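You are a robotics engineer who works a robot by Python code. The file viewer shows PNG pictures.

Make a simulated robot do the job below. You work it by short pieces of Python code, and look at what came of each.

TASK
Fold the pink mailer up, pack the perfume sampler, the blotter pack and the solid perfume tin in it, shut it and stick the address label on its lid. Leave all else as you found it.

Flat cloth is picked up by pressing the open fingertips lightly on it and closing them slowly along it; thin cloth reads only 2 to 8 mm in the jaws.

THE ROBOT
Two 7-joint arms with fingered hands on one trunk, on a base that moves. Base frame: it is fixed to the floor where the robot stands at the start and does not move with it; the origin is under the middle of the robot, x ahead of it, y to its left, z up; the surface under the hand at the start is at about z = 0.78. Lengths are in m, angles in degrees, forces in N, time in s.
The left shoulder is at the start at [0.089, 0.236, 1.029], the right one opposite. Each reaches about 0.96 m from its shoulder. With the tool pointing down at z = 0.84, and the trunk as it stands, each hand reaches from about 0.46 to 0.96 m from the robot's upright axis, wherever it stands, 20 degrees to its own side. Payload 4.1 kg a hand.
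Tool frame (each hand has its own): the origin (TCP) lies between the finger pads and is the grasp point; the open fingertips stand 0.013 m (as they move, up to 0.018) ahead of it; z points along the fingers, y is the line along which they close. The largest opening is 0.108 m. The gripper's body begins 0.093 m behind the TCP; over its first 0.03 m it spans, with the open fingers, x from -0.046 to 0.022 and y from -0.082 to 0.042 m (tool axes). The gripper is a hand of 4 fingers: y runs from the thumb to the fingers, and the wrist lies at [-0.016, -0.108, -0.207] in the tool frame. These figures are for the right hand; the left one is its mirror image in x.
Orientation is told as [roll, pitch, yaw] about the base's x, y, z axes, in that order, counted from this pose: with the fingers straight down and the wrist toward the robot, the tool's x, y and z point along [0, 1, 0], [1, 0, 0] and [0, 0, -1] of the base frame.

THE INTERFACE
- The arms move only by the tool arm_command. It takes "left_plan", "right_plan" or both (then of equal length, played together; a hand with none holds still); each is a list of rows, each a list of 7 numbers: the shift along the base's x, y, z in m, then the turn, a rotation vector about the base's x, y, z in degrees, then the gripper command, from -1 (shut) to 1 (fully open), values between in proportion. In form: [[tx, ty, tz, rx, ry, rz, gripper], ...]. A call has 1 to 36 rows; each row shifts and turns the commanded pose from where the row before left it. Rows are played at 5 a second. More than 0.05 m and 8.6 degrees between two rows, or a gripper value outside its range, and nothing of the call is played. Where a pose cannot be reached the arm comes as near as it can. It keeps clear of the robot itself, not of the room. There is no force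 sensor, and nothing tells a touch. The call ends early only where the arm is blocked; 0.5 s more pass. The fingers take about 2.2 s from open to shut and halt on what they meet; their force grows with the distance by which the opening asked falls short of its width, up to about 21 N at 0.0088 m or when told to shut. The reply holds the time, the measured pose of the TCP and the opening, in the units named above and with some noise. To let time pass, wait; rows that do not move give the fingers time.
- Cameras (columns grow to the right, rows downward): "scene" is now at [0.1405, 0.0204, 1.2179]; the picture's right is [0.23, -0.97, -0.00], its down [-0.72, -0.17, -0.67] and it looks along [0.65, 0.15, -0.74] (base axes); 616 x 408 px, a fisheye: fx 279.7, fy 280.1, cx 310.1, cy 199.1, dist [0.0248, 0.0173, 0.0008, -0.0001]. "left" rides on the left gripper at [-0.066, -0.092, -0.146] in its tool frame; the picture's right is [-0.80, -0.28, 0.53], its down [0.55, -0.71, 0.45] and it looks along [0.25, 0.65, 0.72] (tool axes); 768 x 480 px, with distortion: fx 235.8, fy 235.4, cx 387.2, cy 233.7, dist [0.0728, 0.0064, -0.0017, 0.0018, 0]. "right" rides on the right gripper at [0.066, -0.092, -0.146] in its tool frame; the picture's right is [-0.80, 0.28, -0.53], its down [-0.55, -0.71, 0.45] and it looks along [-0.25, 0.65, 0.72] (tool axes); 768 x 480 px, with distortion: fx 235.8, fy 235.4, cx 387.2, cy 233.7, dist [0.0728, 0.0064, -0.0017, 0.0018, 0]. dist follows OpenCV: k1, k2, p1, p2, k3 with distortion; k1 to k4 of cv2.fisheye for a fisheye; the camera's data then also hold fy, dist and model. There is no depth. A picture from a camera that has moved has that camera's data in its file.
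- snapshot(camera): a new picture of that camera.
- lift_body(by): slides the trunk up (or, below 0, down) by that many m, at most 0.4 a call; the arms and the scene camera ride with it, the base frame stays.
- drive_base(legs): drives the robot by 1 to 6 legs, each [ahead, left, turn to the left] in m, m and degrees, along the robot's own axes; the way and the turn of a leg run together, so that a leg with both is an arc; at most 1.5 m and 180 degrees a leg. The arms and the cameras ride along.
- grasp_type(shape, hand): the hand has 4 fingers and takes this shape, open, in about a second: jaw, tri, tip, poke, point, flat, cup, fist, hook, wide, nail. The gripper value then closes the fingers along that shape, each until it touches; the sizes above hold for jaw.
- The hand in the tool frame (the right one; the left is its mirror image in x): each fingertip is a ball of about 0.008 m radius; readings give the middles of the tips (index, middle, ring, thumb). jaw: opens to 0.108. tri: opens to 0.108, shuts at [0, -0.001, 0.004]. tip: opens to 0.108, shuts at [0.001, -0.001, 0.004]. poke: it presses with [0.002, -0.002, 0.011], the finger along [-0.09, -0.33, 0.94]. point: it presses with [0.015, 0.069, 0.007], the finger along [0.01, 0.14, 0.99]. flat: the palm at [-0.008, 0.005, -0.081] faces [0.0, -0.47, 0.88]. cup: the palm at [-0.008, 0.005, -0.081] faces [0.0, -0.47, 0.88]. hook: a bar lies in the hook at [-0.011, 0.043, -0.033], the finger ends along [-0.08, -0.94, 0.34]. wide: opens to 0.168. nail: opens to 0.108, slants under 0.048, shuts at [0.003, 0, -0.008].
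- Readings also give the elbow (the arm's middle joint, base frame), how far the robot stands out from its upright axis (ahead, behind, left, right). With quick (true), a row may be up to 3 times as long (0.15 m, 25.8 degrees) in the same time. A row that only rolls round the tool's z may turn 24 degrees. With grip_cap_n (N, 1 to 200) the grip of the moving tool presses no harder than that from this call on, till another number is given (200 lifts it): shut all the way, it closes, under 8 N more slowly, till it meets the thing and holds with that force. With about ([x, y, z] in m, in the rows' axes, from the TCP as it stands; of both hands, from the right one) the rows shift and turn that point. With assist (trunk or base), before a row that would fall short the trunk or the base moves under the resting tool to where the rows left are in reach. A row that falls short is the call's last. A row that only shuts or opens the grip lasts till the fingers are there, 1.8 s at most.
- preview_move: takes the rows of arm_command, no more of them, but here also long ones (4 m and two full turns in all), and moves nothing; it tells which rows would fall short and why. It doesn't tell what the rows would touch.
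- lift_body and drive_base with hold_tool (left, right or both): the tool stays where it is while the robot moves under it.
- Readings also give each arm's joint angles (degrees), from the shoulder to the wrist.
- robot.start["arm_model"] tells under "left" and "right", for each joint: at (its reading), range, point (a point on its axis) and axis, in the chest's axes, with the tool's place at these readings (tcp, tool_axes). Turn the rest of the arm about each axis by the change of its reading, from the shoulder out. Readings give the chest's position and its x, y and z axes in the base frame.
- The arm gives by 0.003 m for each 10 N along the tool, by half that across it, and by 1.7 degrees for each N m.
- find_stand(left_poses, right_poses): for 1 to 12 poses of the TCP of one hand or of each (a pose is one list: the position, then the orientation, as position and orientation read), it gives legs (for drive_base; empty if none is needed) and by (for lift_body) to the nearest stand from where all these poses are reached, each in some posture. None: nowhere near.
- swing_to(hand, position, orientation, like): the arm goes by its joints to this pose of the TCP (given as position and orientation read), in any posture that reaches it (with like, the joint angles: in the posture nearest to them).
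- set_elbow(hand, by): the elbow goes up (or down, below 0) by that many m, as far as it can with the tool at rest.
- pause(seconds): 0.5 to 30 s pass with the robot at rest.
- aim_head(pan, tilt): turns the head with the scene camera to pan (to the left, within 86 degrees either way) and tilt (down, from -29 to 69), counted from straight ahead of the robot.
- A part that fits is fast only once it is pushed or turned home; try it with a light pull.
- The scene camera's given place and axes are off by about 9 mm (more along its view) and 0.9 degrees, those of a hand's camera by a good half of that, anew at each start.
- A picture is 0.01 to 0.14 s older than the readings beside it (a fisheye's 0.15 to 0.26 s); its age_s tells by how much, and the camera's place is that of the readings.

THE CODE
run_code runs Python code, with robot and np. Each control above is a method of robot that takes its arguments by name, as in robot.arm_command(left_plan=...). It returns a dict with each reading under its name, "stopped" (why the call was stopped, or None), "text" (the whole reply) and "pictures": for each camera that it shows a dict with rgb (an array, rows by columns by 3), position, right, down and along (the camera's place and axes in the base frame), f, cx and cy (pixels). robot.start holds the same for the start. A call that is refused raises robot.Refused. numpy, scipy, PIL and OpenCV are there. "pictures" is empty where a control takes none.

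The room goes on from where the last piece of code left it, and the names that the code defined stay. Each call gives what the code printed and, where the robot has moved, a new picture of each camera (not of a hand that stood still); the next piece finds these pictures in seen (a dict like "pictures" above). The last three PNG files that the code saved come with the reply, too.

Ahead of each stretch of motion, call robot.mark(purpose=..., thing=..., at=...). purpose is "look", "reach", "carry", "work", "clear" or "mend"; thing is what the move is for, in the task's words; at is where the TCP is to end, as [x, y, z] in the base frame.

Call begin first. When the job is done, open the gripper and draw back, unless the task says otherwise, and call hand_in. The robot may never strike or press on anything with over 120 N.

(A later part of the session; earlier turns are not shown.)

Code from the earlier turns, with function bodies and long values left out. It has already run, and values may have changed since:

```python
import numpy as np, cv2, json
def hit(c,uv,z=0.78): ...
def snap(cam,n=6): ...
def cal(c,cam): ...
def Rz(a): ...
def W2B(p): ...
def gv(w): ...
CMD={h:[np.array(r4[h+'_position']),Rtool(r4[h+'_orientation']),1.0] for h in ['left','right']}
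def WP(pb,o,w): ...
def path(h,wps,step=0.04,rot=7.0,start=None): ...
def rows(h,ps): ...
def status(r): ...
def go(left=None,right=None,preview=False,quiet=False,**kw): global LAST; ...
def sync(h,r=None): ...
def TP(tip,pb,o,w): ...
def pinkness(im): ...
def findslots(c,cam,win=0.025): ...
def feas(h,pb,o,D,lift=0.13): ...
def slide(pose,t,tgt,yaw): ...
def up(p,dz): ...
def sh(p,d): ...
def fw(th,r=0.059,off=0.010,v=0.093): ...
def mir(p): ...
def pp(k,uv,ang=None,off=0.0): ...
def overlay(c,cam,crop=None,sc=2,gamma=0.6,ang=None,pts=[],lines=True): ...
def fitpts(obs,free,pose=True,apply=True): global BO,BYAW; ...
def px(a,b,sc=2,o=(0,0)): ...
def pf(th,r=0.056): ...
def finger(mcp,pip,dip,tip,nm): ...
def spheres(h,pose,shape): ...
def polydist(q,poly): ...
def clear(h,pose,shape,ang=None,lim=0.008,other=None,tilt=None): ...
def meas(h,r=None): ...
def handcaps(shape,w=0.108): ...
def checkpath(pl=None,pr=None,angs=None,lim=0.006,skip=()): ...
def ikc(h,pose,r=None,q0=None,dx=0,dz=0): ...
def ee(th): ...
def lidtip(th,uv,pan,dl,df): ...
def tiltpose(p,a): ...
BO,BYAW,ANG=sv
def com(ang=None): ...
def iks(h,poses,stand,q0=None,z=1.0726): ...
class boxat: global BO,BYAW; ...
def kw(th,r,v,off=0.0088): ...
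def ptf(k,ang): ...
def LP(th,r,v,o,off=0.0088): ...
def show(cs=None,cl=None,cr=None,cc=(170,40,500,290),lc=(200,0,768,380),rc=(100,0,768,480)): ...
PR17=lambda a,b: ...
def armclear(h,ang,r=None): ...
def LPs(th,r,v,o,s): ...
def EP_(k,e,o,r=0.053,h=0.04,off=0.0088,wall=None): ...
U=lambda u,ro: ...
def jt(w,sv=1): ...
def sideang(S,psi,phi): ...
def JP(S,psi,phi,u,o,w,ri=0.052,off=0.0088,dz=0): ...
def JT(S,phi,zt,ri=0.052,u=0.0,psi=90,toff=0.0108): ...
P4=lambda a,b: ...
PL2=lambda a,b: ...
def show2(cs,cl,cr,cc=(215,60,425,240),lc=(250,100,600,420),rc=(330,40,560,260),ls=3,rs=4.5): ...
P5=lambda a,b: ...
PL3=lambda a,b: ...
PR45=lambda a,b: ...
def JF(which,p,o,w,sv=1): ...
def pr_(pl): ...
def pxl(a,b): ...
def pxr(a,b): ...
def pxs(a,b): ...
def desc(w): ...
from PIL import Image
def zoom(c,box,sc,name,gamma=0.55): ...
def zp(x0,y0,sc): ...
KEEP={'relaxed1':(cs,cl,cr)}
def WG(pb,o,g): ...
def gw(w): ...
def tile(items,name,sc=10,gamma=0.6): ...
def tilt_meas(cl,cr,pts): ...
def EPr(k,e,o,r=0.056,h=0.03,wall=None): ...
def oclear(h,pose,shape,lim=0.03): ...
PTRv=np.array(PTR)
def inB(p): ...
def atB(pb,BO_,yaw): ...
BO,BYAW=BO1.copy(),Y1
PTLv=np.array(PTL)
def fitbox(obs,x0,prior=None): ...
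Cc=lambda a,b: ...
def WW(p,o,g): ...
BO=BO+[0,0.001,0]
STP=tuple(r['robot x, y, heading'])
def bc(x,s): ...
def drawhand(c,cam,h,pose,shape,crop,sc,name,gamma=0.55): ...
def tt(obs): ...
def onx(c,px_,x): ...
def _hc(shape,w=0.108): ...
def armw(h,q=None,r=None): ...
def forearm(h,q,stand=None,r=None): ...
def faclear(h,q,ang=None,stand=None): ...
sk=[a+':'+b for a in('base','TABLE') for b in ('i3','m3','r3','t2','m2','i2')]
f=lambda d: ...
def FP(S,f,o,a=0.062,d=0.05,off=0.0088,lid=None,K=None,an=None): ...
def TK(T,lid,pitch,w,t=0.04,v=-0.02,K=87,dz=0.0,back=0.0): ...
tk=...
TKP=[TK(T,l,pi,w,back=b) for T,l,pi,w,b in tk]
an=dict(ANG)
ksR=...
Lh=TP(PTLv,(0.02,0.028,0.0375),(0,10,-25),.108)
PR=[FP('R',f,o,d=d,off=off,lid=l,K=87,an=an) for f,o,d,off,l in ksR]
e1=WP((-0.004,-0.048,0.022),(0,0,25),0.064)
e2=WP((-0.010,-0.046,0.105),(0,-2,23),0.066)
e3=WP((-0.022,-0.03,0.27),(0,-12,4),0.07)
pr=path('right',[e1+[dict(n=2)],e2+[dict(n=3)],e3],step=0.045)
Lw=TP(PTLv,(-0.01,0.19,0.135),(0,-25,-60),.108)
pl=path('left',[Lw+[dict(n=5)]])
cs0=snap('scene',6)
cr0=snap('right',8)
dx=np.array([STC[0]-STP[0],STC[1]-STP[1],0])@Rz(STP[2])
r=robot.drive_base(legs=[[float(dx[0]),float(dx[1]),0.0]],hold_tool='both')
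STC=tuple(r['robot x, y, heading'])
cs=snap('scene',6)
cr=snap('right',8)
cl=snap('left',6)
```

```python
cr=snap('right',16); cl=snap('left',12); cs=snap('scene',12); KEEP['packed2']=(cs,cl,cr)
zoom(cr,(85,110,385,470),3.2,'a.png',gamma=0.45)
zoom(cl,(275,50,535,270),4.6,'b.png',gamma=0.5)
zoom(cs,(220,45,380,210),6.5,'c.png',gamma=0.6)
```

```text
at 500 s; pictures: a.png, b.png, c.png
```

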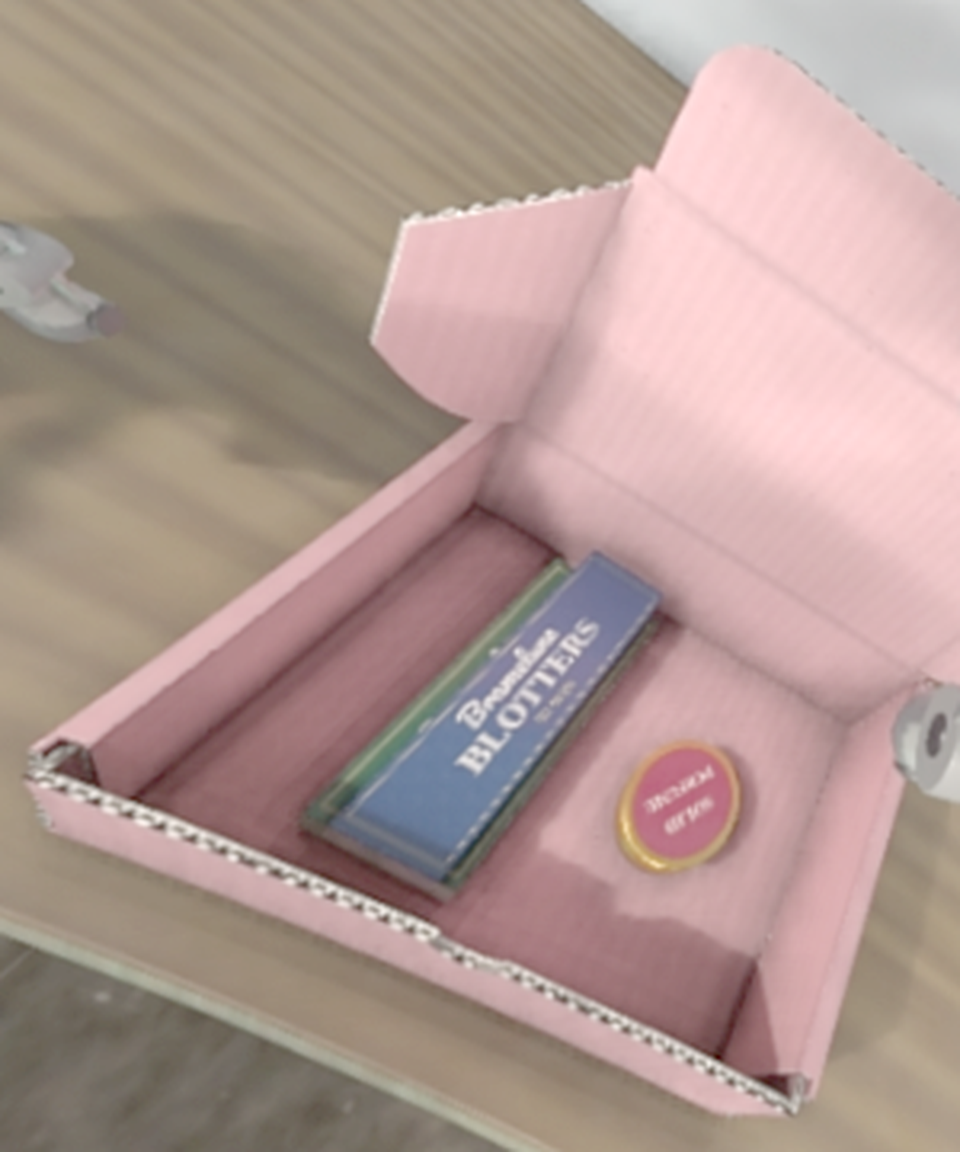

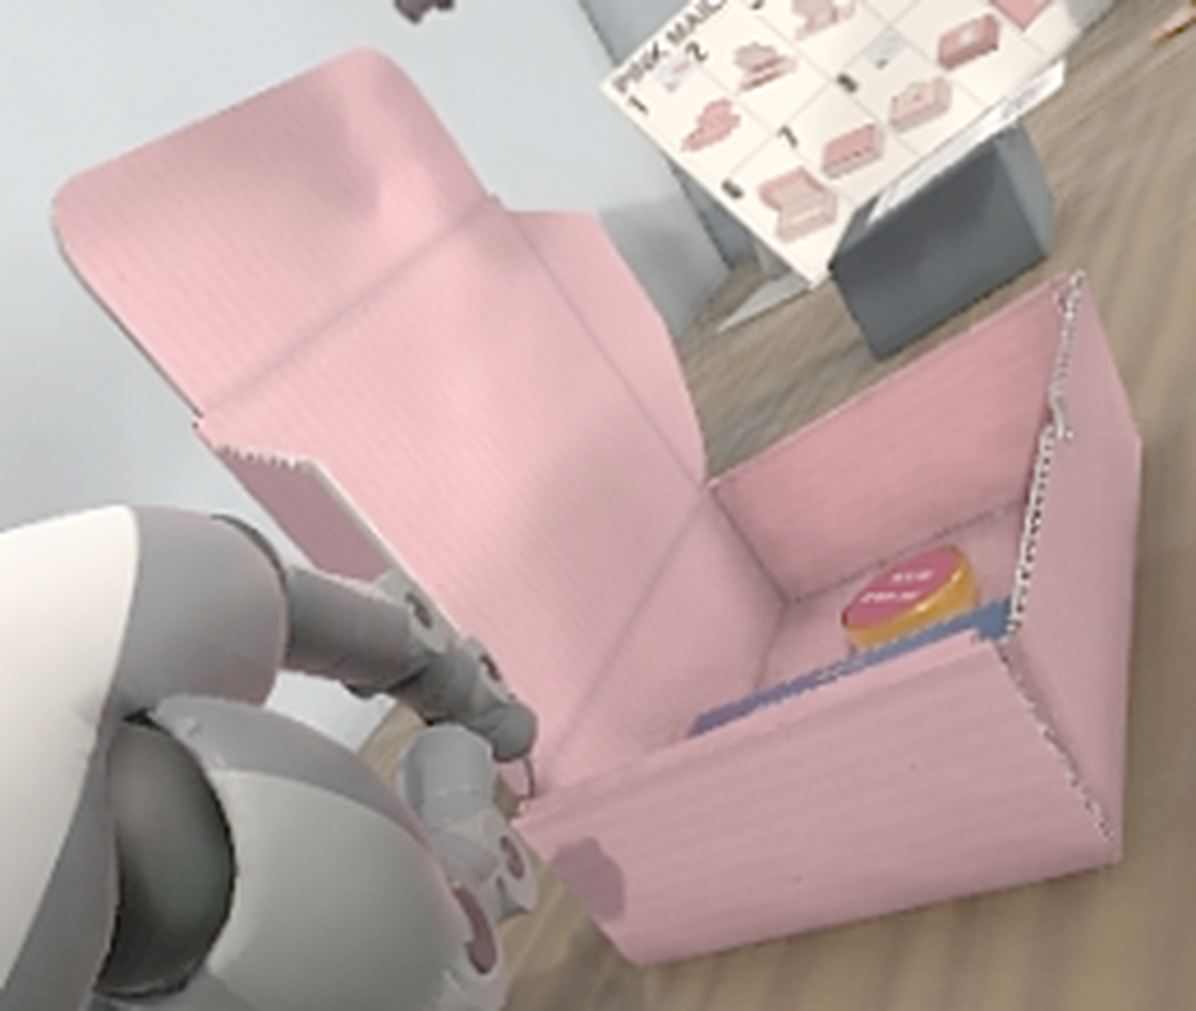

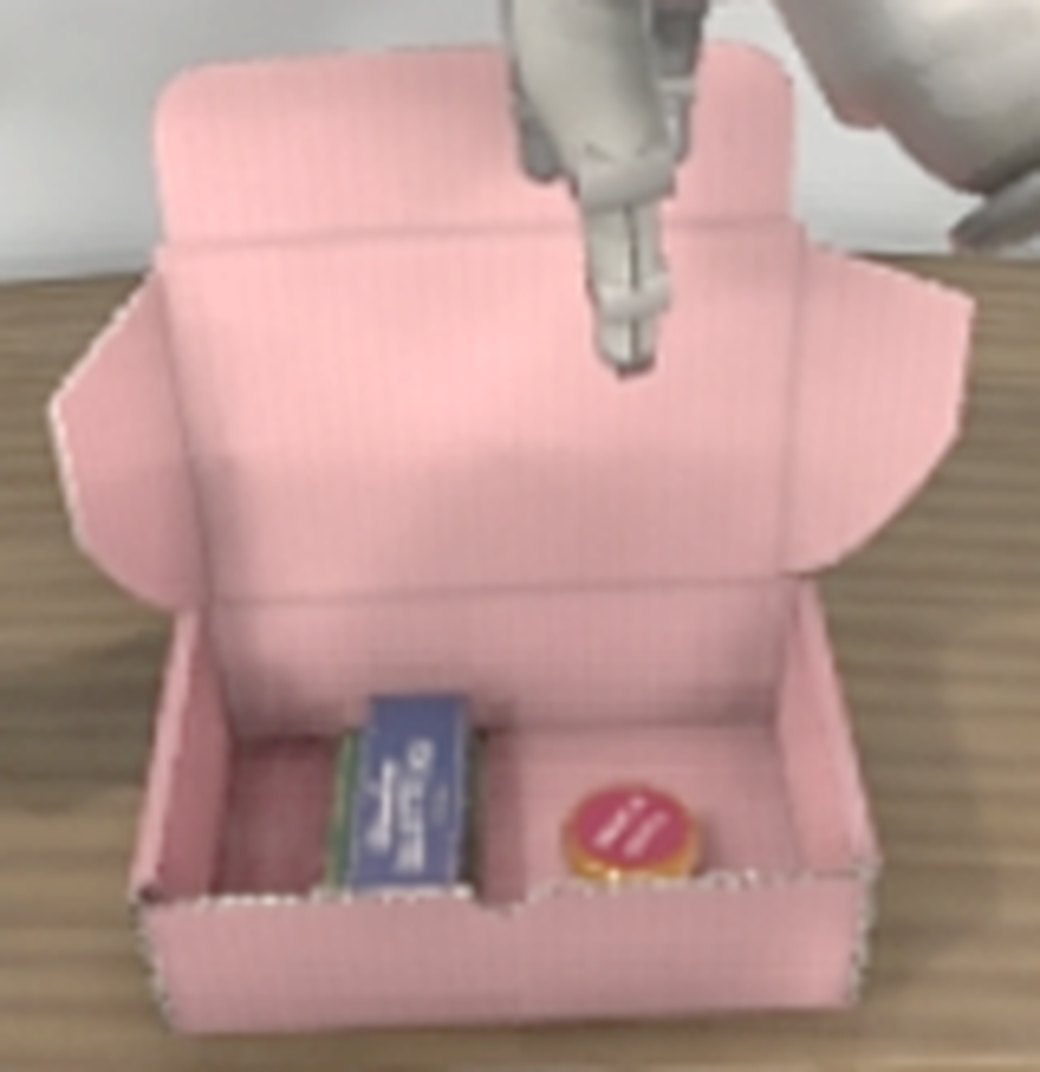

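```python
A=zp(85,110,3.2); B=zp(275,50,4.6); C=zp(220,45,6.5)
obs=[(cr,'right','F',(-0.1475,0.118),A(32,772)),(cr,'right','F',(-0.1475,-0.118),A(797,1106)),(cr,'right','F',(-0.0765,0.118),A(50,830)),(cr,'right','F',(-0.0765,-0.118),A(725,1113)),(cr,'right','lid',(0.2965,0.11),A(637,167)),(cr,'right','fL',(0.267,0.1715),A(404,221)),(cr,'right','sL',(-0.074,0.1985),A(88,745)),(cr,'right','sR',(-0.074,-0.1985),A(783,1075)),(cr,'right','oL',(-0.078,0.1915),A(30,752)),(cr,'right','oR',(-0.078,-0.1915),A(812,1093)),
(cl,'left','F',(-0.1475,-0.118),B(1078,273)),(cl,'left','F',(-0.1475,0.118),B(1008,642)),(cl,'left','F',(-0.0765,-0.118),B(1140,440)),(cl,'left','oL',(-0.078,0.1195),B(1118,860)),(cl,'left','oL',(0.078,0.1195),B(640,966)),(cl,'left','oL',(0.078,0.1915),B(513,822)),(cl,'left','lid',(0.2965,0.11),B(195,426)),(cl,'left','lid',(0.2965,-0.11),B(496,196)),(cl,'left','fR',(0.267,-0.1715),B(596,213)),(cl,'left','fL',(0.267,0.1715),B(308,461)),
(cs,'scene','F',(-0.0765,0.118),C(172,1033)),(cs,'scene','F',(-0.0765,-0.118),C(852,1003)),(cs,'scene','fR',(0.267,-0.1715),C(974,303)),(cs,'scene','fL',(0.267,0.1715),C(52,404)),(cs,'scene','lid',(0.2965,-0.11),C(803,224))]
fitpts(obs,['F','K','lid','fL','fR','oL','oR']); print(BO,BYAW)
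CR=cal(cr,'right')
print(W2B(hit(CR,np.array([A(325,828),A(445,884),A(597,551),A(668,592)]),0.78+0.0296)))
print(W2B(hit(CR,np.array([A(682,803)]),0.78+0.0172)))
```

```text
shift mm [-0.2  2.3] turn -0.1 {'F': np.float64(86.7), 'K': np.float64(92.8), 'lid': np.float64(-7.3), 'fL': np.float64(59.7), 'fR': np.float64(3.1), 'oL': np.float64(89.0), 'oR': np.float64(90.7)} res [-0.4 -0.2 -0.3  1.1  3.5  0.8 -2.8 -0.7 -0.3  1.1 -0.9  1.2 -1.5  1.9  2.3 -0.7  0.6  0.9 -3.   1.8 -1.2 -0.  -1.9 -1.6 -1.1  1.3 -0.7 -0.5 -1.5 -0.3 -1.1
  0.2 -1.2  1.6 -0.8  0.9 -0.5 -0.1  0.1  0.7  0.9 -0.1 -1.6  0.3 -0.2  0.7 -0.3 -0.2  0.1 -0. ]
[0.4211 0.3962 0.78  ] 1.900383485741115
[[-0.0597  0.0585  0.0296]
 [-0.0603  0.016   0.0296]
 [ 0.0705  0.0512  0.0296]
 [ 0.0711  0.0122  0.0296]]
[[-0.0015 -0.0467  0.0172]]
at 500 s; pictures: none, as the robot has not moved
```

```python
ANG.update(K=86.5,lid=2,F=86,fR=2,oL=89,oR=90)
p0=WP((0.012,-0.024,0.308),(0,-14,1),0.07); p1=TK(0,2,-14,0.06,K=86.5,back=0.04)[0]; p2=TK(0,2,-14,0.05,K=86.5)[0]; p3=TK(0,2,-14,0.0,K=86.5)[0]
pr=path('right',[p0+[dict(n=2)],p1+[dict(n=2)],p2+[dict(n=2)]])
checkpath(None,pr,lim=0.012,skip=sk); print(desc(p1),desc(p2))
robot.mark(purpose='reach',thing='pink mailer lid: tuck flap',at=p2[0].tolist())
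r=go(None,pr+[p3])
cs=snap('scene',3); cr=snap('right',3); cl=snap('left',3)
show(cs,cl,cr,cc=(170,20,500,270),lc=(250,0,668,330),rc=(100,0,668,480))
```

```text
(array([ 0.0754, -0.02  ,  0.3025]), array([  0. , -14. ,   1.9]), 0.06) (array([ 0.0851, -0.02  ,  0.2637]), array([  0. , -14. ,   1.9]), 0.05)
left B [-0.0242  0.2473  0.1044] o [  0.  -24.8 -59.7] err mm [-0.  -0.3  0.3] deg 0.1 w 0.1036 
    idx [-0.0062  0.1871  0.132 ] th [-0.0235  0.2248  0.145 ] tool [-0.0148, 0.067, 0.0005] [-0.0107, 0.035, -0.0285] q [  84   93 -113  117   19   18   60]
right B [ 0.0854 -0.0208  0.2644] o [ -0.  -14.3  -0. ] err mm [ 0.4 -0.8  0.7] deg 0.3 w 0.0002 
    idx [ 0.0881 -0.0108  0.2604] th [ 0.0765 -0.0198  0.2584] tool [0.01, 0.0016, 0.0045] [0.001, -0.0101, 0.0036] q [ 127   40 -115  109   63  -54  107]
at 505 s; pictures: scene, right, a.png, b.png, c.png
```

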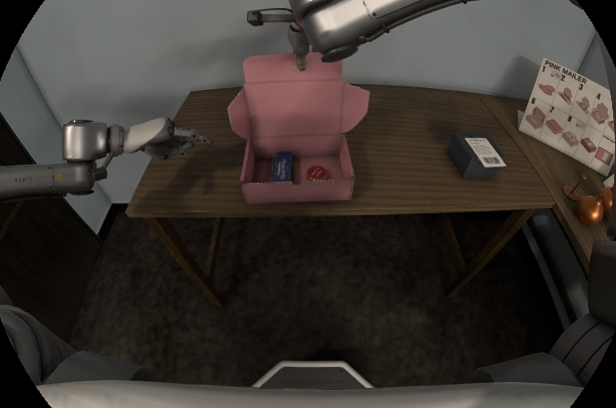

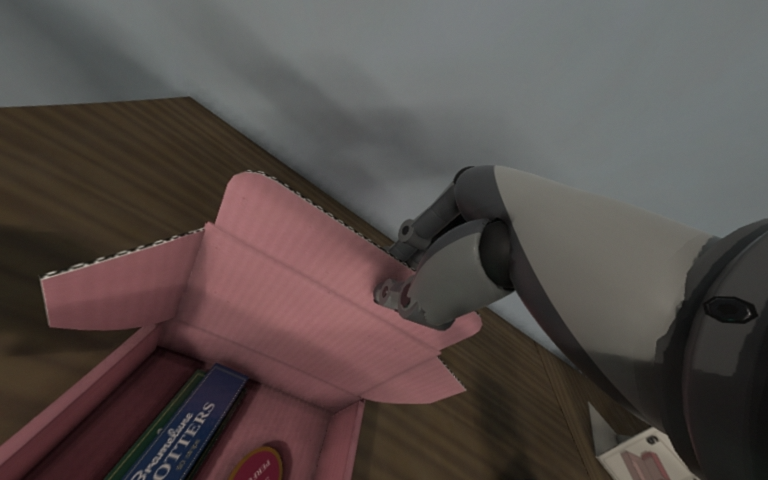

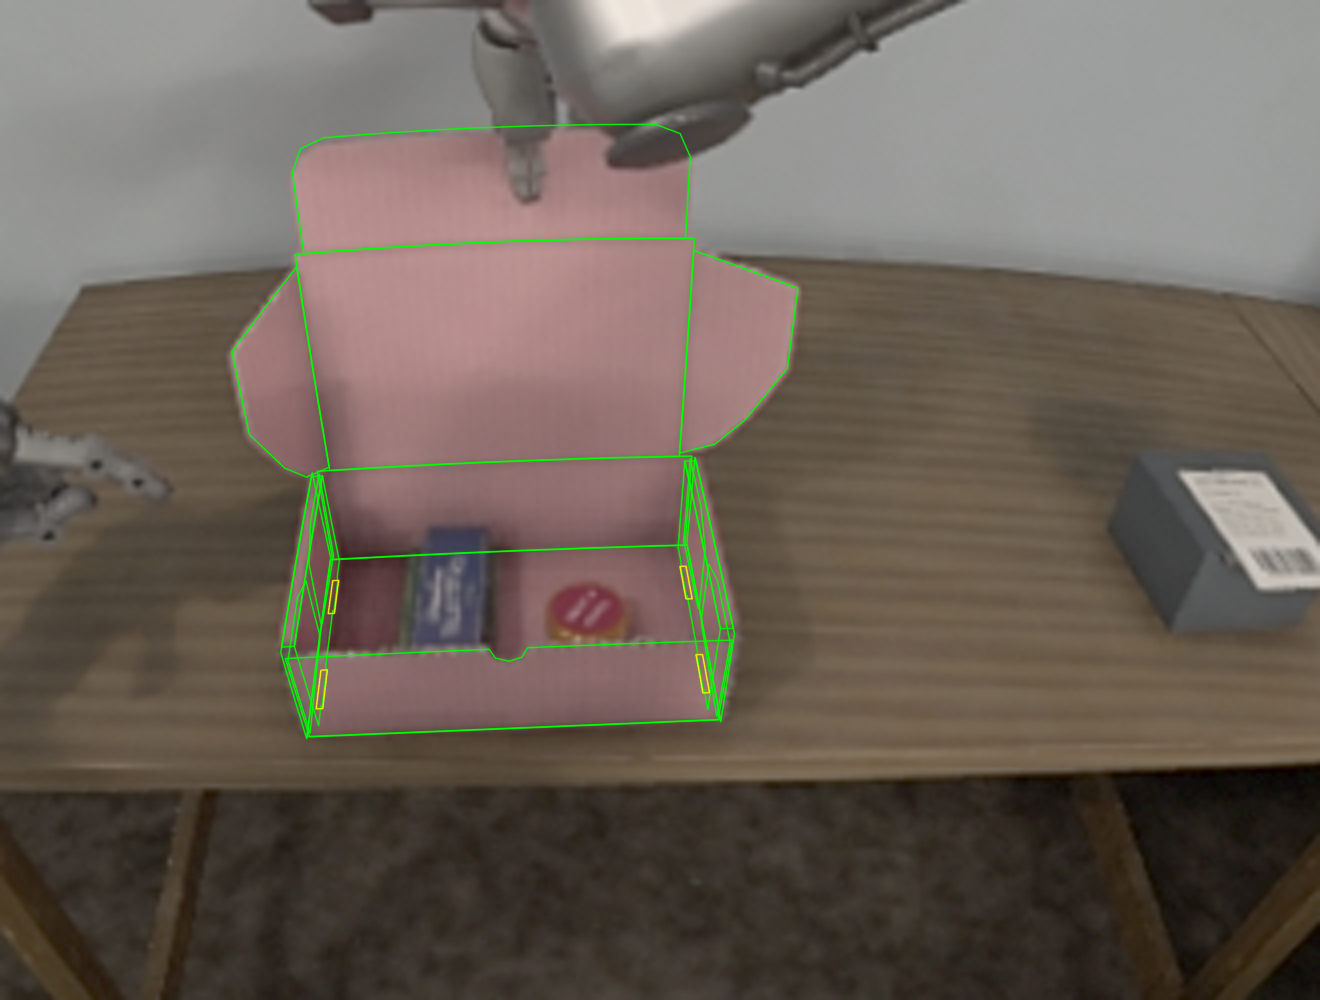

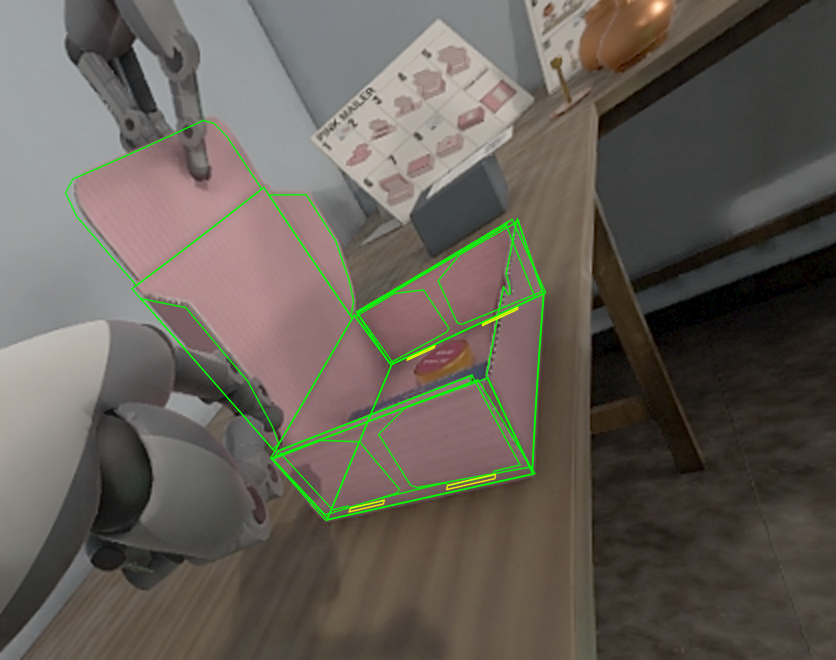

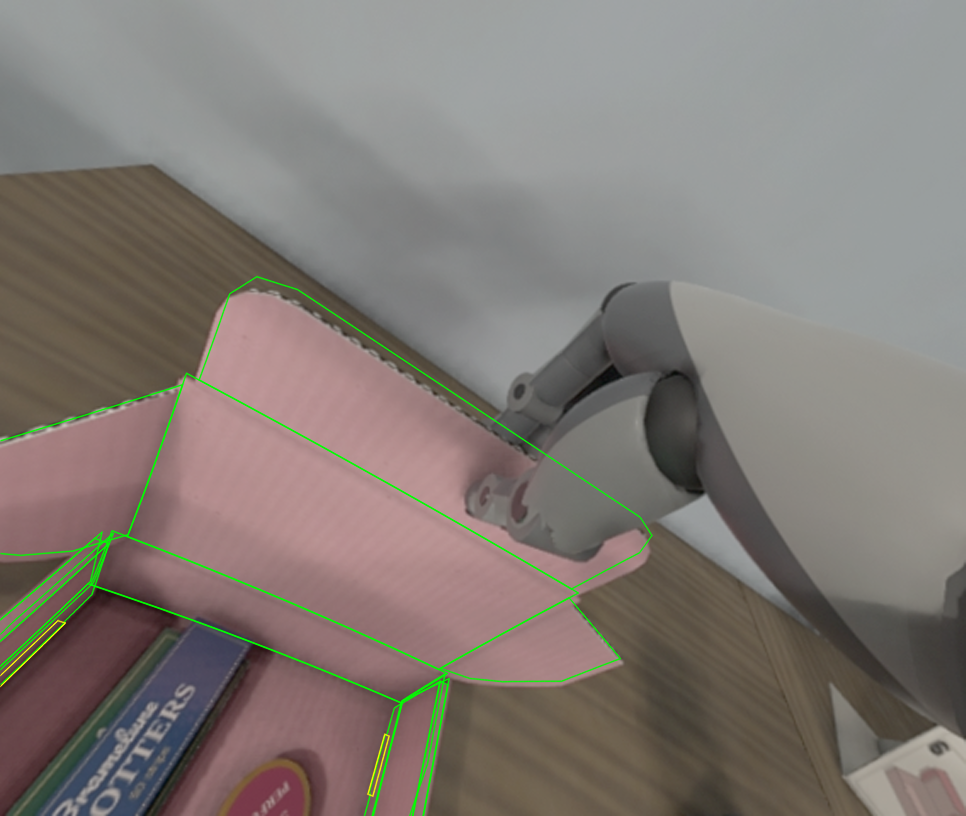

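```python
ks=[TK(12,3,-34,0,dz=-0.001)[0],TK(33,7,-54,0,dz=-0.002)[0],TK(55,13,-69,0,dz=-0.001)[0]]
pr=path('right',ks,step=0.02,rot=7.0)
robot.mark(purpose='work',thing='pink mailer lid: tuck flap',at=TK(92,24,-88,0)[0][0].tolist())
go(None,pr+path('right',[TK(75,20,-81,0)[0],TK(92,24,-88,0)[0]],start=pr[-1]),preview=True)
r=go(None,pr); ANG.update(T=55,lid=13,K=87)
cs=snap('scene',3); cr=snap('right',3); cl=snap('left',4)
show(cs,cl,cr,cc=(170,20,500,270),lc=(250,0,668,330),rc=(100,0,668,480))
```

```text
12 rows; every row is in reach
right fingertips at the last pose, as now bent (base frame): [[0.411, 0.385, 0.977], [0.411, 0.366, 0.979], [0.408, 0.347, 0.979], [0.41, 0.376, 0.964]]
left B [-0.0243  0.2472  0.1044] o [ -0.1 -24.9 -59.9] err mm [-0.1 -0.4  0.3] deg 0.2 w 0.1036 
    idx [-0.0066  0.187   0.1322] th [-0.0236  0.2248  0.145 ] tool [-0.0148, 0.067, 0.0005] [-0.0107, 0.035, -0.0285] q [  84   93 -112  117   19   18   60]
right B [ 0.0146 -0.0202  0.2365] o [  0.4 -69.   -0.2] err mm [-0.7 -0.2  0.9] deg 0.2 w 0.0002 
    idx [ 0.0209 -0.008   0.237 ] th [ 0.0135 -0.0194  0.2264] tool [0.0122, 0.0027, 0.0057] [0.0008, -0.0098, 0.0026] q [ 108   30 -125  124   -6 -114  139]
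at 507 s; pictures: scene, right, a.png, b.png, c.png
```

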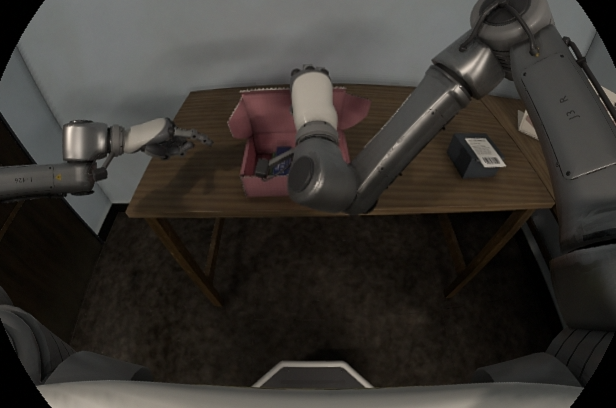

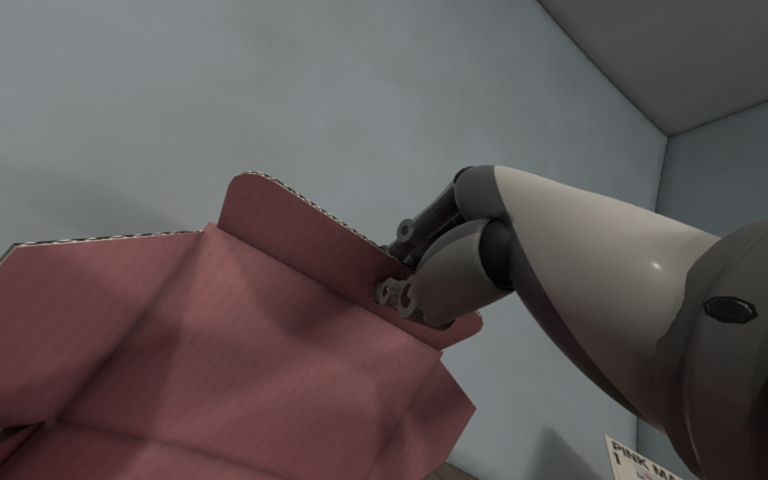

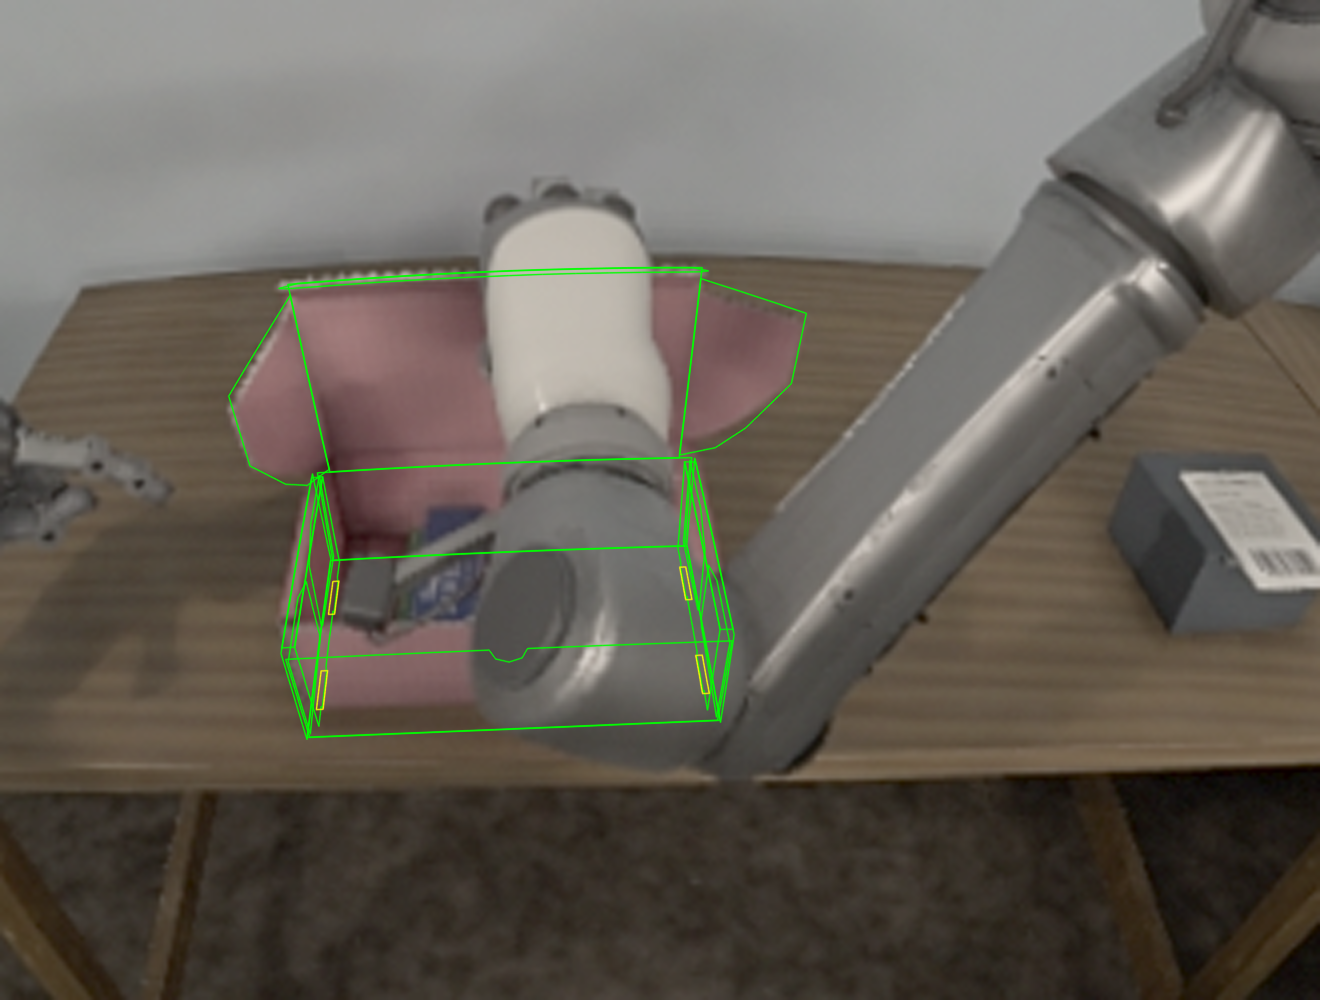

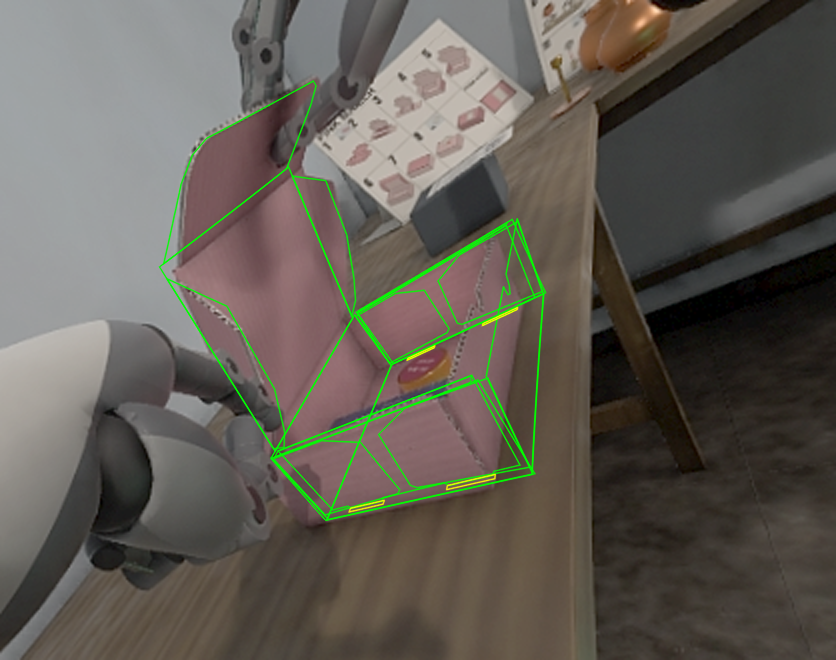

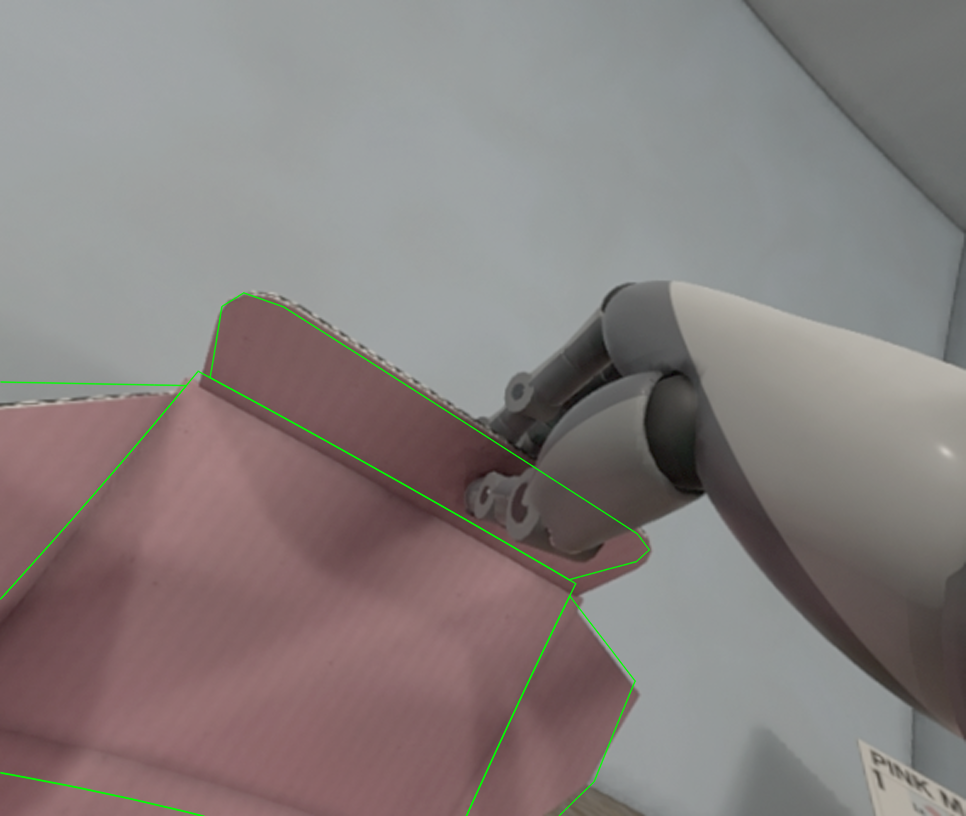

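```python
cl=snap('left',10); cr=snap('right',6); cs=snap('scene',6)
zoom(cl,(320,30,535,275),4.6,'b.png',gamma=0.5)
zoom(cs,(220,60,380,210),6.5,'c.png',gamma=0.6)
zoom(cr,(0,150,500,480),2.4,'a.png',gamma=0.5)
```

```text
at 507 s; pictures: b.png, c.png, a.png
```

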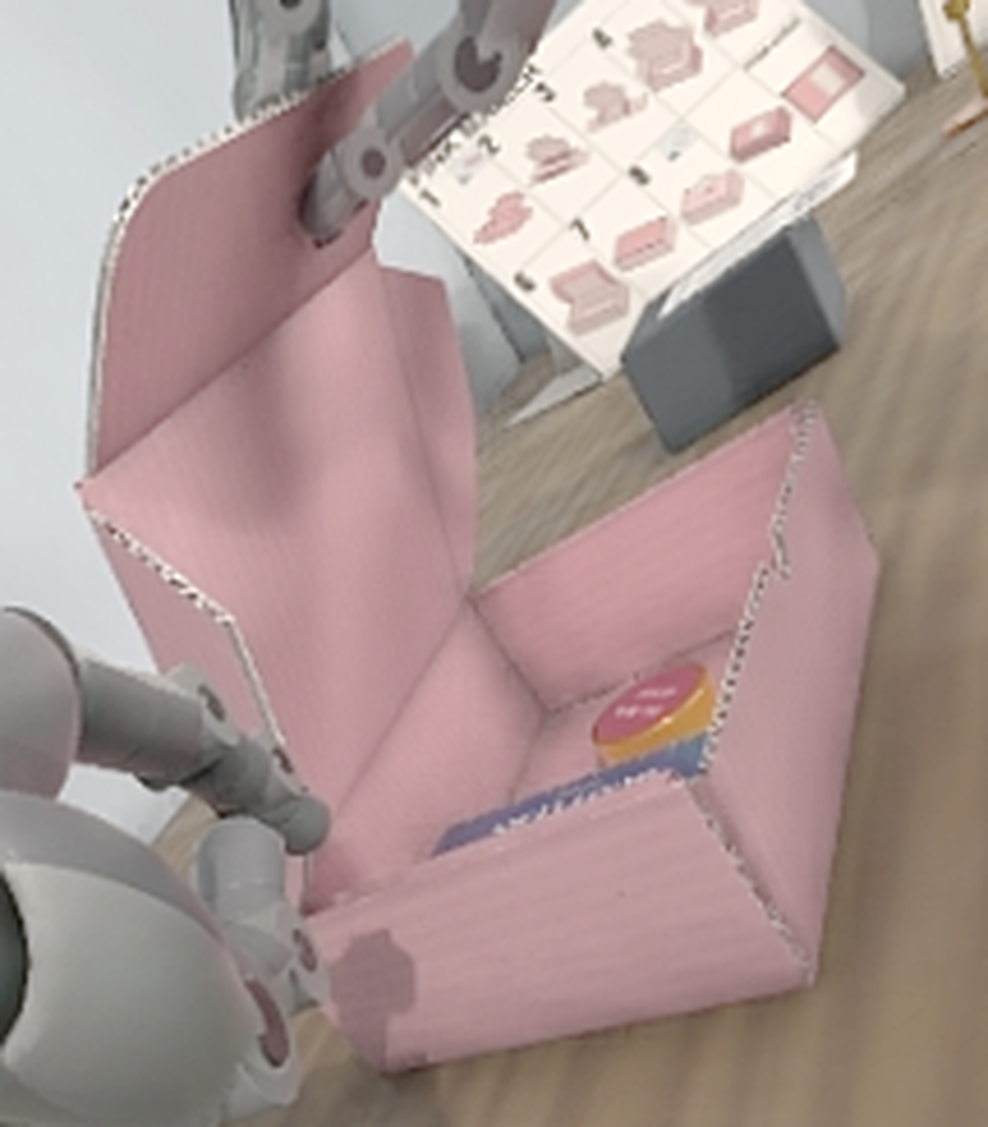

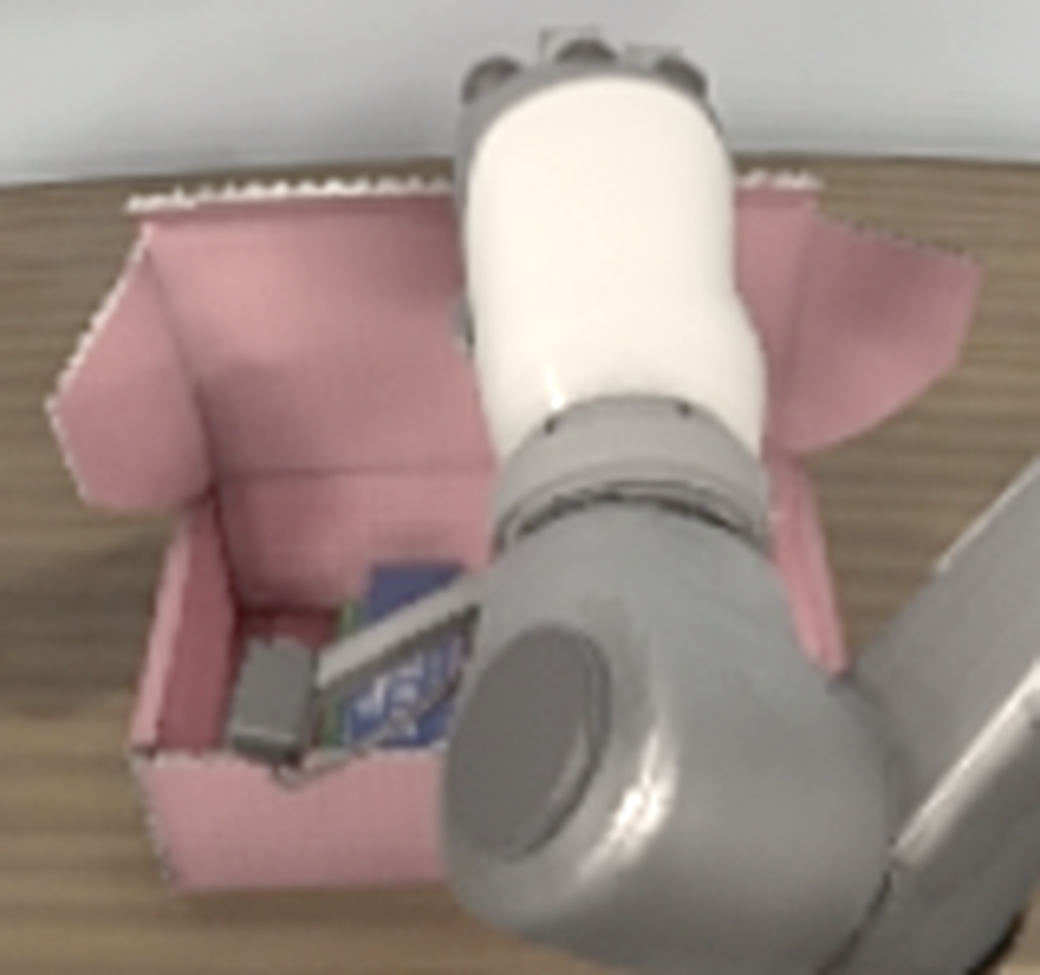

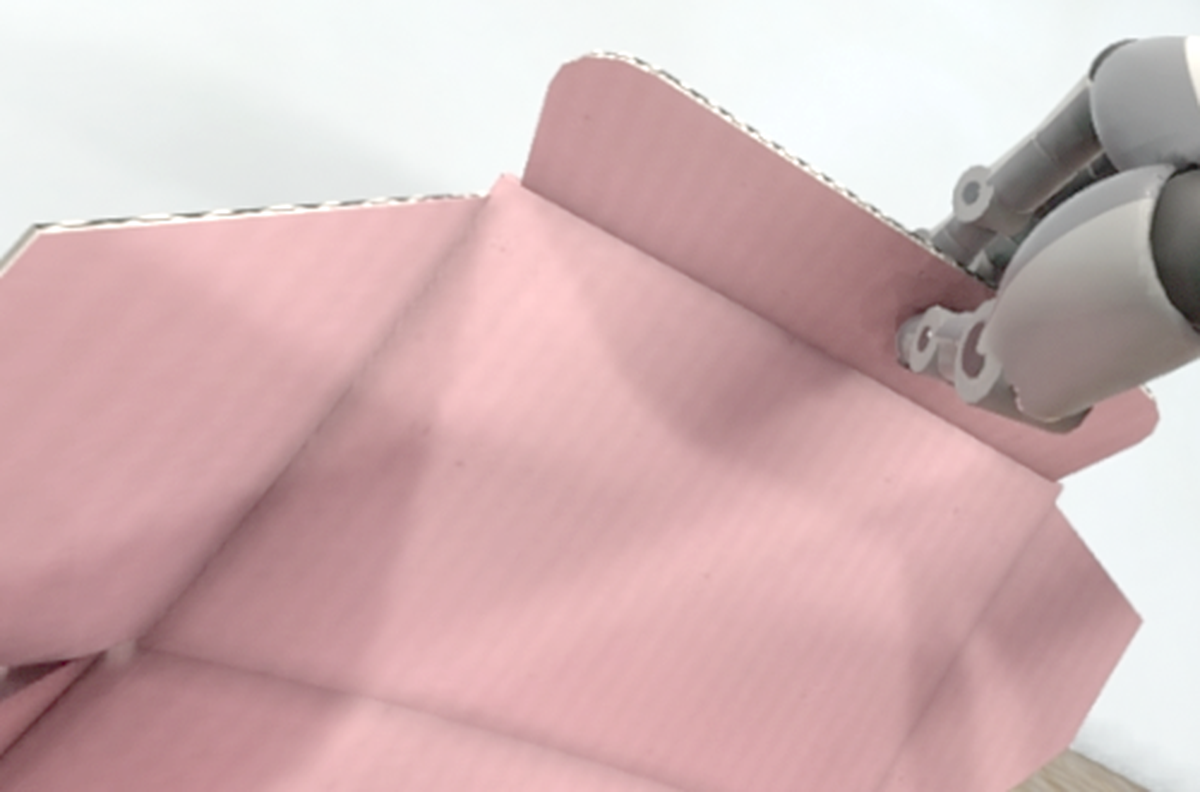

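```python
B=zp(320,30,4.6); C=zp(220,60,6.5); A=zp(0,150,2.4)
obs=[(cl,'left','F',(-0.1475,-0.118),B(813,404)),(cl,'left','F',(-0.1475,0.118),B(700,777)),(cl,'left','F',(-0.0765,-0.118),B(878,560)),(cl,'left','oL',(-0.078,0.1195),B(808,982)),(cl,'left','oL',(0.078,0.1195),B(390,1070)),(cl,'left','lid',(0.2965,0.11),B(79,487)),(cl,'left','fR',(0.267,-0.1715),B(442,280)),(cl,'left','fL',(0.267,0.1715),B(229,618)),(cl,'left','K',(0.1475,-0.11),B(467,600)),(cl,'left','T',(0.358,0.099),B(130,200)),(cl,'left','T',(0.358,-0.099),B(410,45)),
(cs,'scene','F',(-0.0765,0.118),C(176,892)),(cs,'scene','F',(-0.1475,0.118),C(138,760)),(cs,'scene','fR',(0.267,-0.1715),C(981,265)),(cs,'scene','fL',(0.267,0.1715),C(50,408)),(cs,'scene','K',(0.1475,0.11),C(220,480)),
(cr,'right','lid',(0.2965,0.11),A(502,174)),(cr,'right','lid',(0.2965,-0.11),A(1062,487)),(cr,'right','fR',(0.267,-0.1715),A(1142,620)),(cr,'right','fL',(0.267,0.1715),A(36,228)),(cr,'right','K',(0.1475,0.11),A(135,645)),(cr,'right','T',(0.358,0.099),A(575,58))]
fitpts(obs,['K','lid','T','fL','fR']); print(BO,BYAW); status(r)
R_,t_=ptf('T',ANG); pin=W2B(CMD['right'][0]+CMD['right'][1]@[0,0,0.003]); print((pin-t_)@R_)
```

```text
shift mm [20.5  0.6] turn -1.3 {'K': np.float64(90.2), 'lid': np.float64(19.0), 'T': np.float64(40.7), 'fL': np.float64(57.9), 'fR': np.float64(0.4)} res [ 0.3 -1.4 -0.6 -1.9 -0.2  1.   0.7 -1.2 -2.4 -1.  -1.9 -0.2 -0.3 -0.1 -2.2  1.  -0.3  1.2 -0.6  3.9  2.3  0.4  0.5 -0.5  0.6  0.1  1.1  0.2  0.1  0.1  0.
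 -0.4  0.7  1.6  0.  -0.5  0.1 -0.1 -0.5  2.  -1.   2.1  0.9 -2.5]
[0.4416 0.3968 0.78  ] 0.5984752484058371
left B [-0.0504  0.2462  0.1044] o [ -0.1 -24.9 -58.6] err mm [-0.1 -0.4  0.3] deg 0.2 w 0.1036 
    idx [-0.0313  0.1864  0.1322] th [-0.0492  0.2238  0.145 ] tool [-0.0148, 0.067, 0.0005] [-0.0107, 0.035, -0.0285] q [  84   93 -112  117   19   18   60]
right B [-0.0054 -0.0203  0.2365] o [  0.4 -69.    1.1] err mm [-0.7 -0.3  0.9] deg 0.2 w 0.0002 
    idx [ 0.0006 -0.0079  0.237 ] th [-0.0065 -0.0195  0.2264] tool [0.0122, 0.0027, 0.0057] [0.0008, -0.0098, 0.0026] q [ 108   30 -125  124   -6 -114  139]
[ 0.3327 -0.02   -0.0033]
at 507 s; pictures: none, as the robot has not moved
```

```python
def TK2(T,lid,pitch,w,back=0.0,K=89):
    an=dict(ANG); an.update(T=T,lid=lid,K=K)
    p=pp('T',(0.3327,-0.02),an,-0.003)[0]
    return TP((0,0,0.003+back),p,(0,pitch,0.8),w),an
ks=[TK2(60,17,-73,0)[0],TK2(78,14,-79,0)[0],TK2(93,13,-84,0)[0]]
print([desc(k) for k in ks])
pr=path('right',ks,step=0.008,rot=4)
robot.mark(purpose='work',thing='pink mailer lid: tuck flap',at=pr[-1][0].tolist())
r=go(None,pr); ANG.update(T=90,lid=13,K=89); print(faclear('right',r['right_joint angles']),r['right_elbow'])
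cs=snap('scene',3); cr=snap('right',3); cl=snap('left',6)
show(cs,cl,cr,cc=(170,20,500,270),lc=(300,20,560,280),rc=(0,100,568,480))
Image.fromarray(overlay(cl,'left',crop=(320,30,535,275),sc=4.2)).save('b.png')
```

```text
[(array([-0.0006, -0.02  ,  0.2278]), array([ -0. , -73. ,   1.4]), 0.0), (array([ 0.005 , -0.02  ,  0.2201]), array([ -0. , -79. ,   1.4]), 0.0), (array([ 0.008 , -0.02  ,  0.2116]), array([ -0. , -84. ,   1.4]), 0.0)]
left B [-0.0507  0.2466  0.1044] o [ -0.1 -25.  -58.4] err mm [-0.4  0.   0.3] deg 0.2 w 0.1036 
    idx [-0.0314  0.1869  0.1323] th [-0.0495  0.2243  0.145 ] tool [-0.0148, 0.067, 0.0005] [-0.0107, 0.035, -0.0285] q [  84   93 -112  117   19   18   60]
right B [ 0.0049 -0.0199  0.2147] o [  0.9 -84.5   0.2] err mm [-3.1  0.1  3.1] deg 0.6 w 0.0002 
    idx [ 0.0104 -0.0113  0.2184] th [ 0.0062 -0.0189  0.2042] tool [0.0085, 0.0042, 0.0053] [0.001, -0.0103, 0.0023] q [  88   29 -115  109  -35 -116  123]
('TABLE', 34) [0.2728, 0.0702, 1.0819]
at 509 s; pictures: scene, right, a.png, c.png, b.png
```

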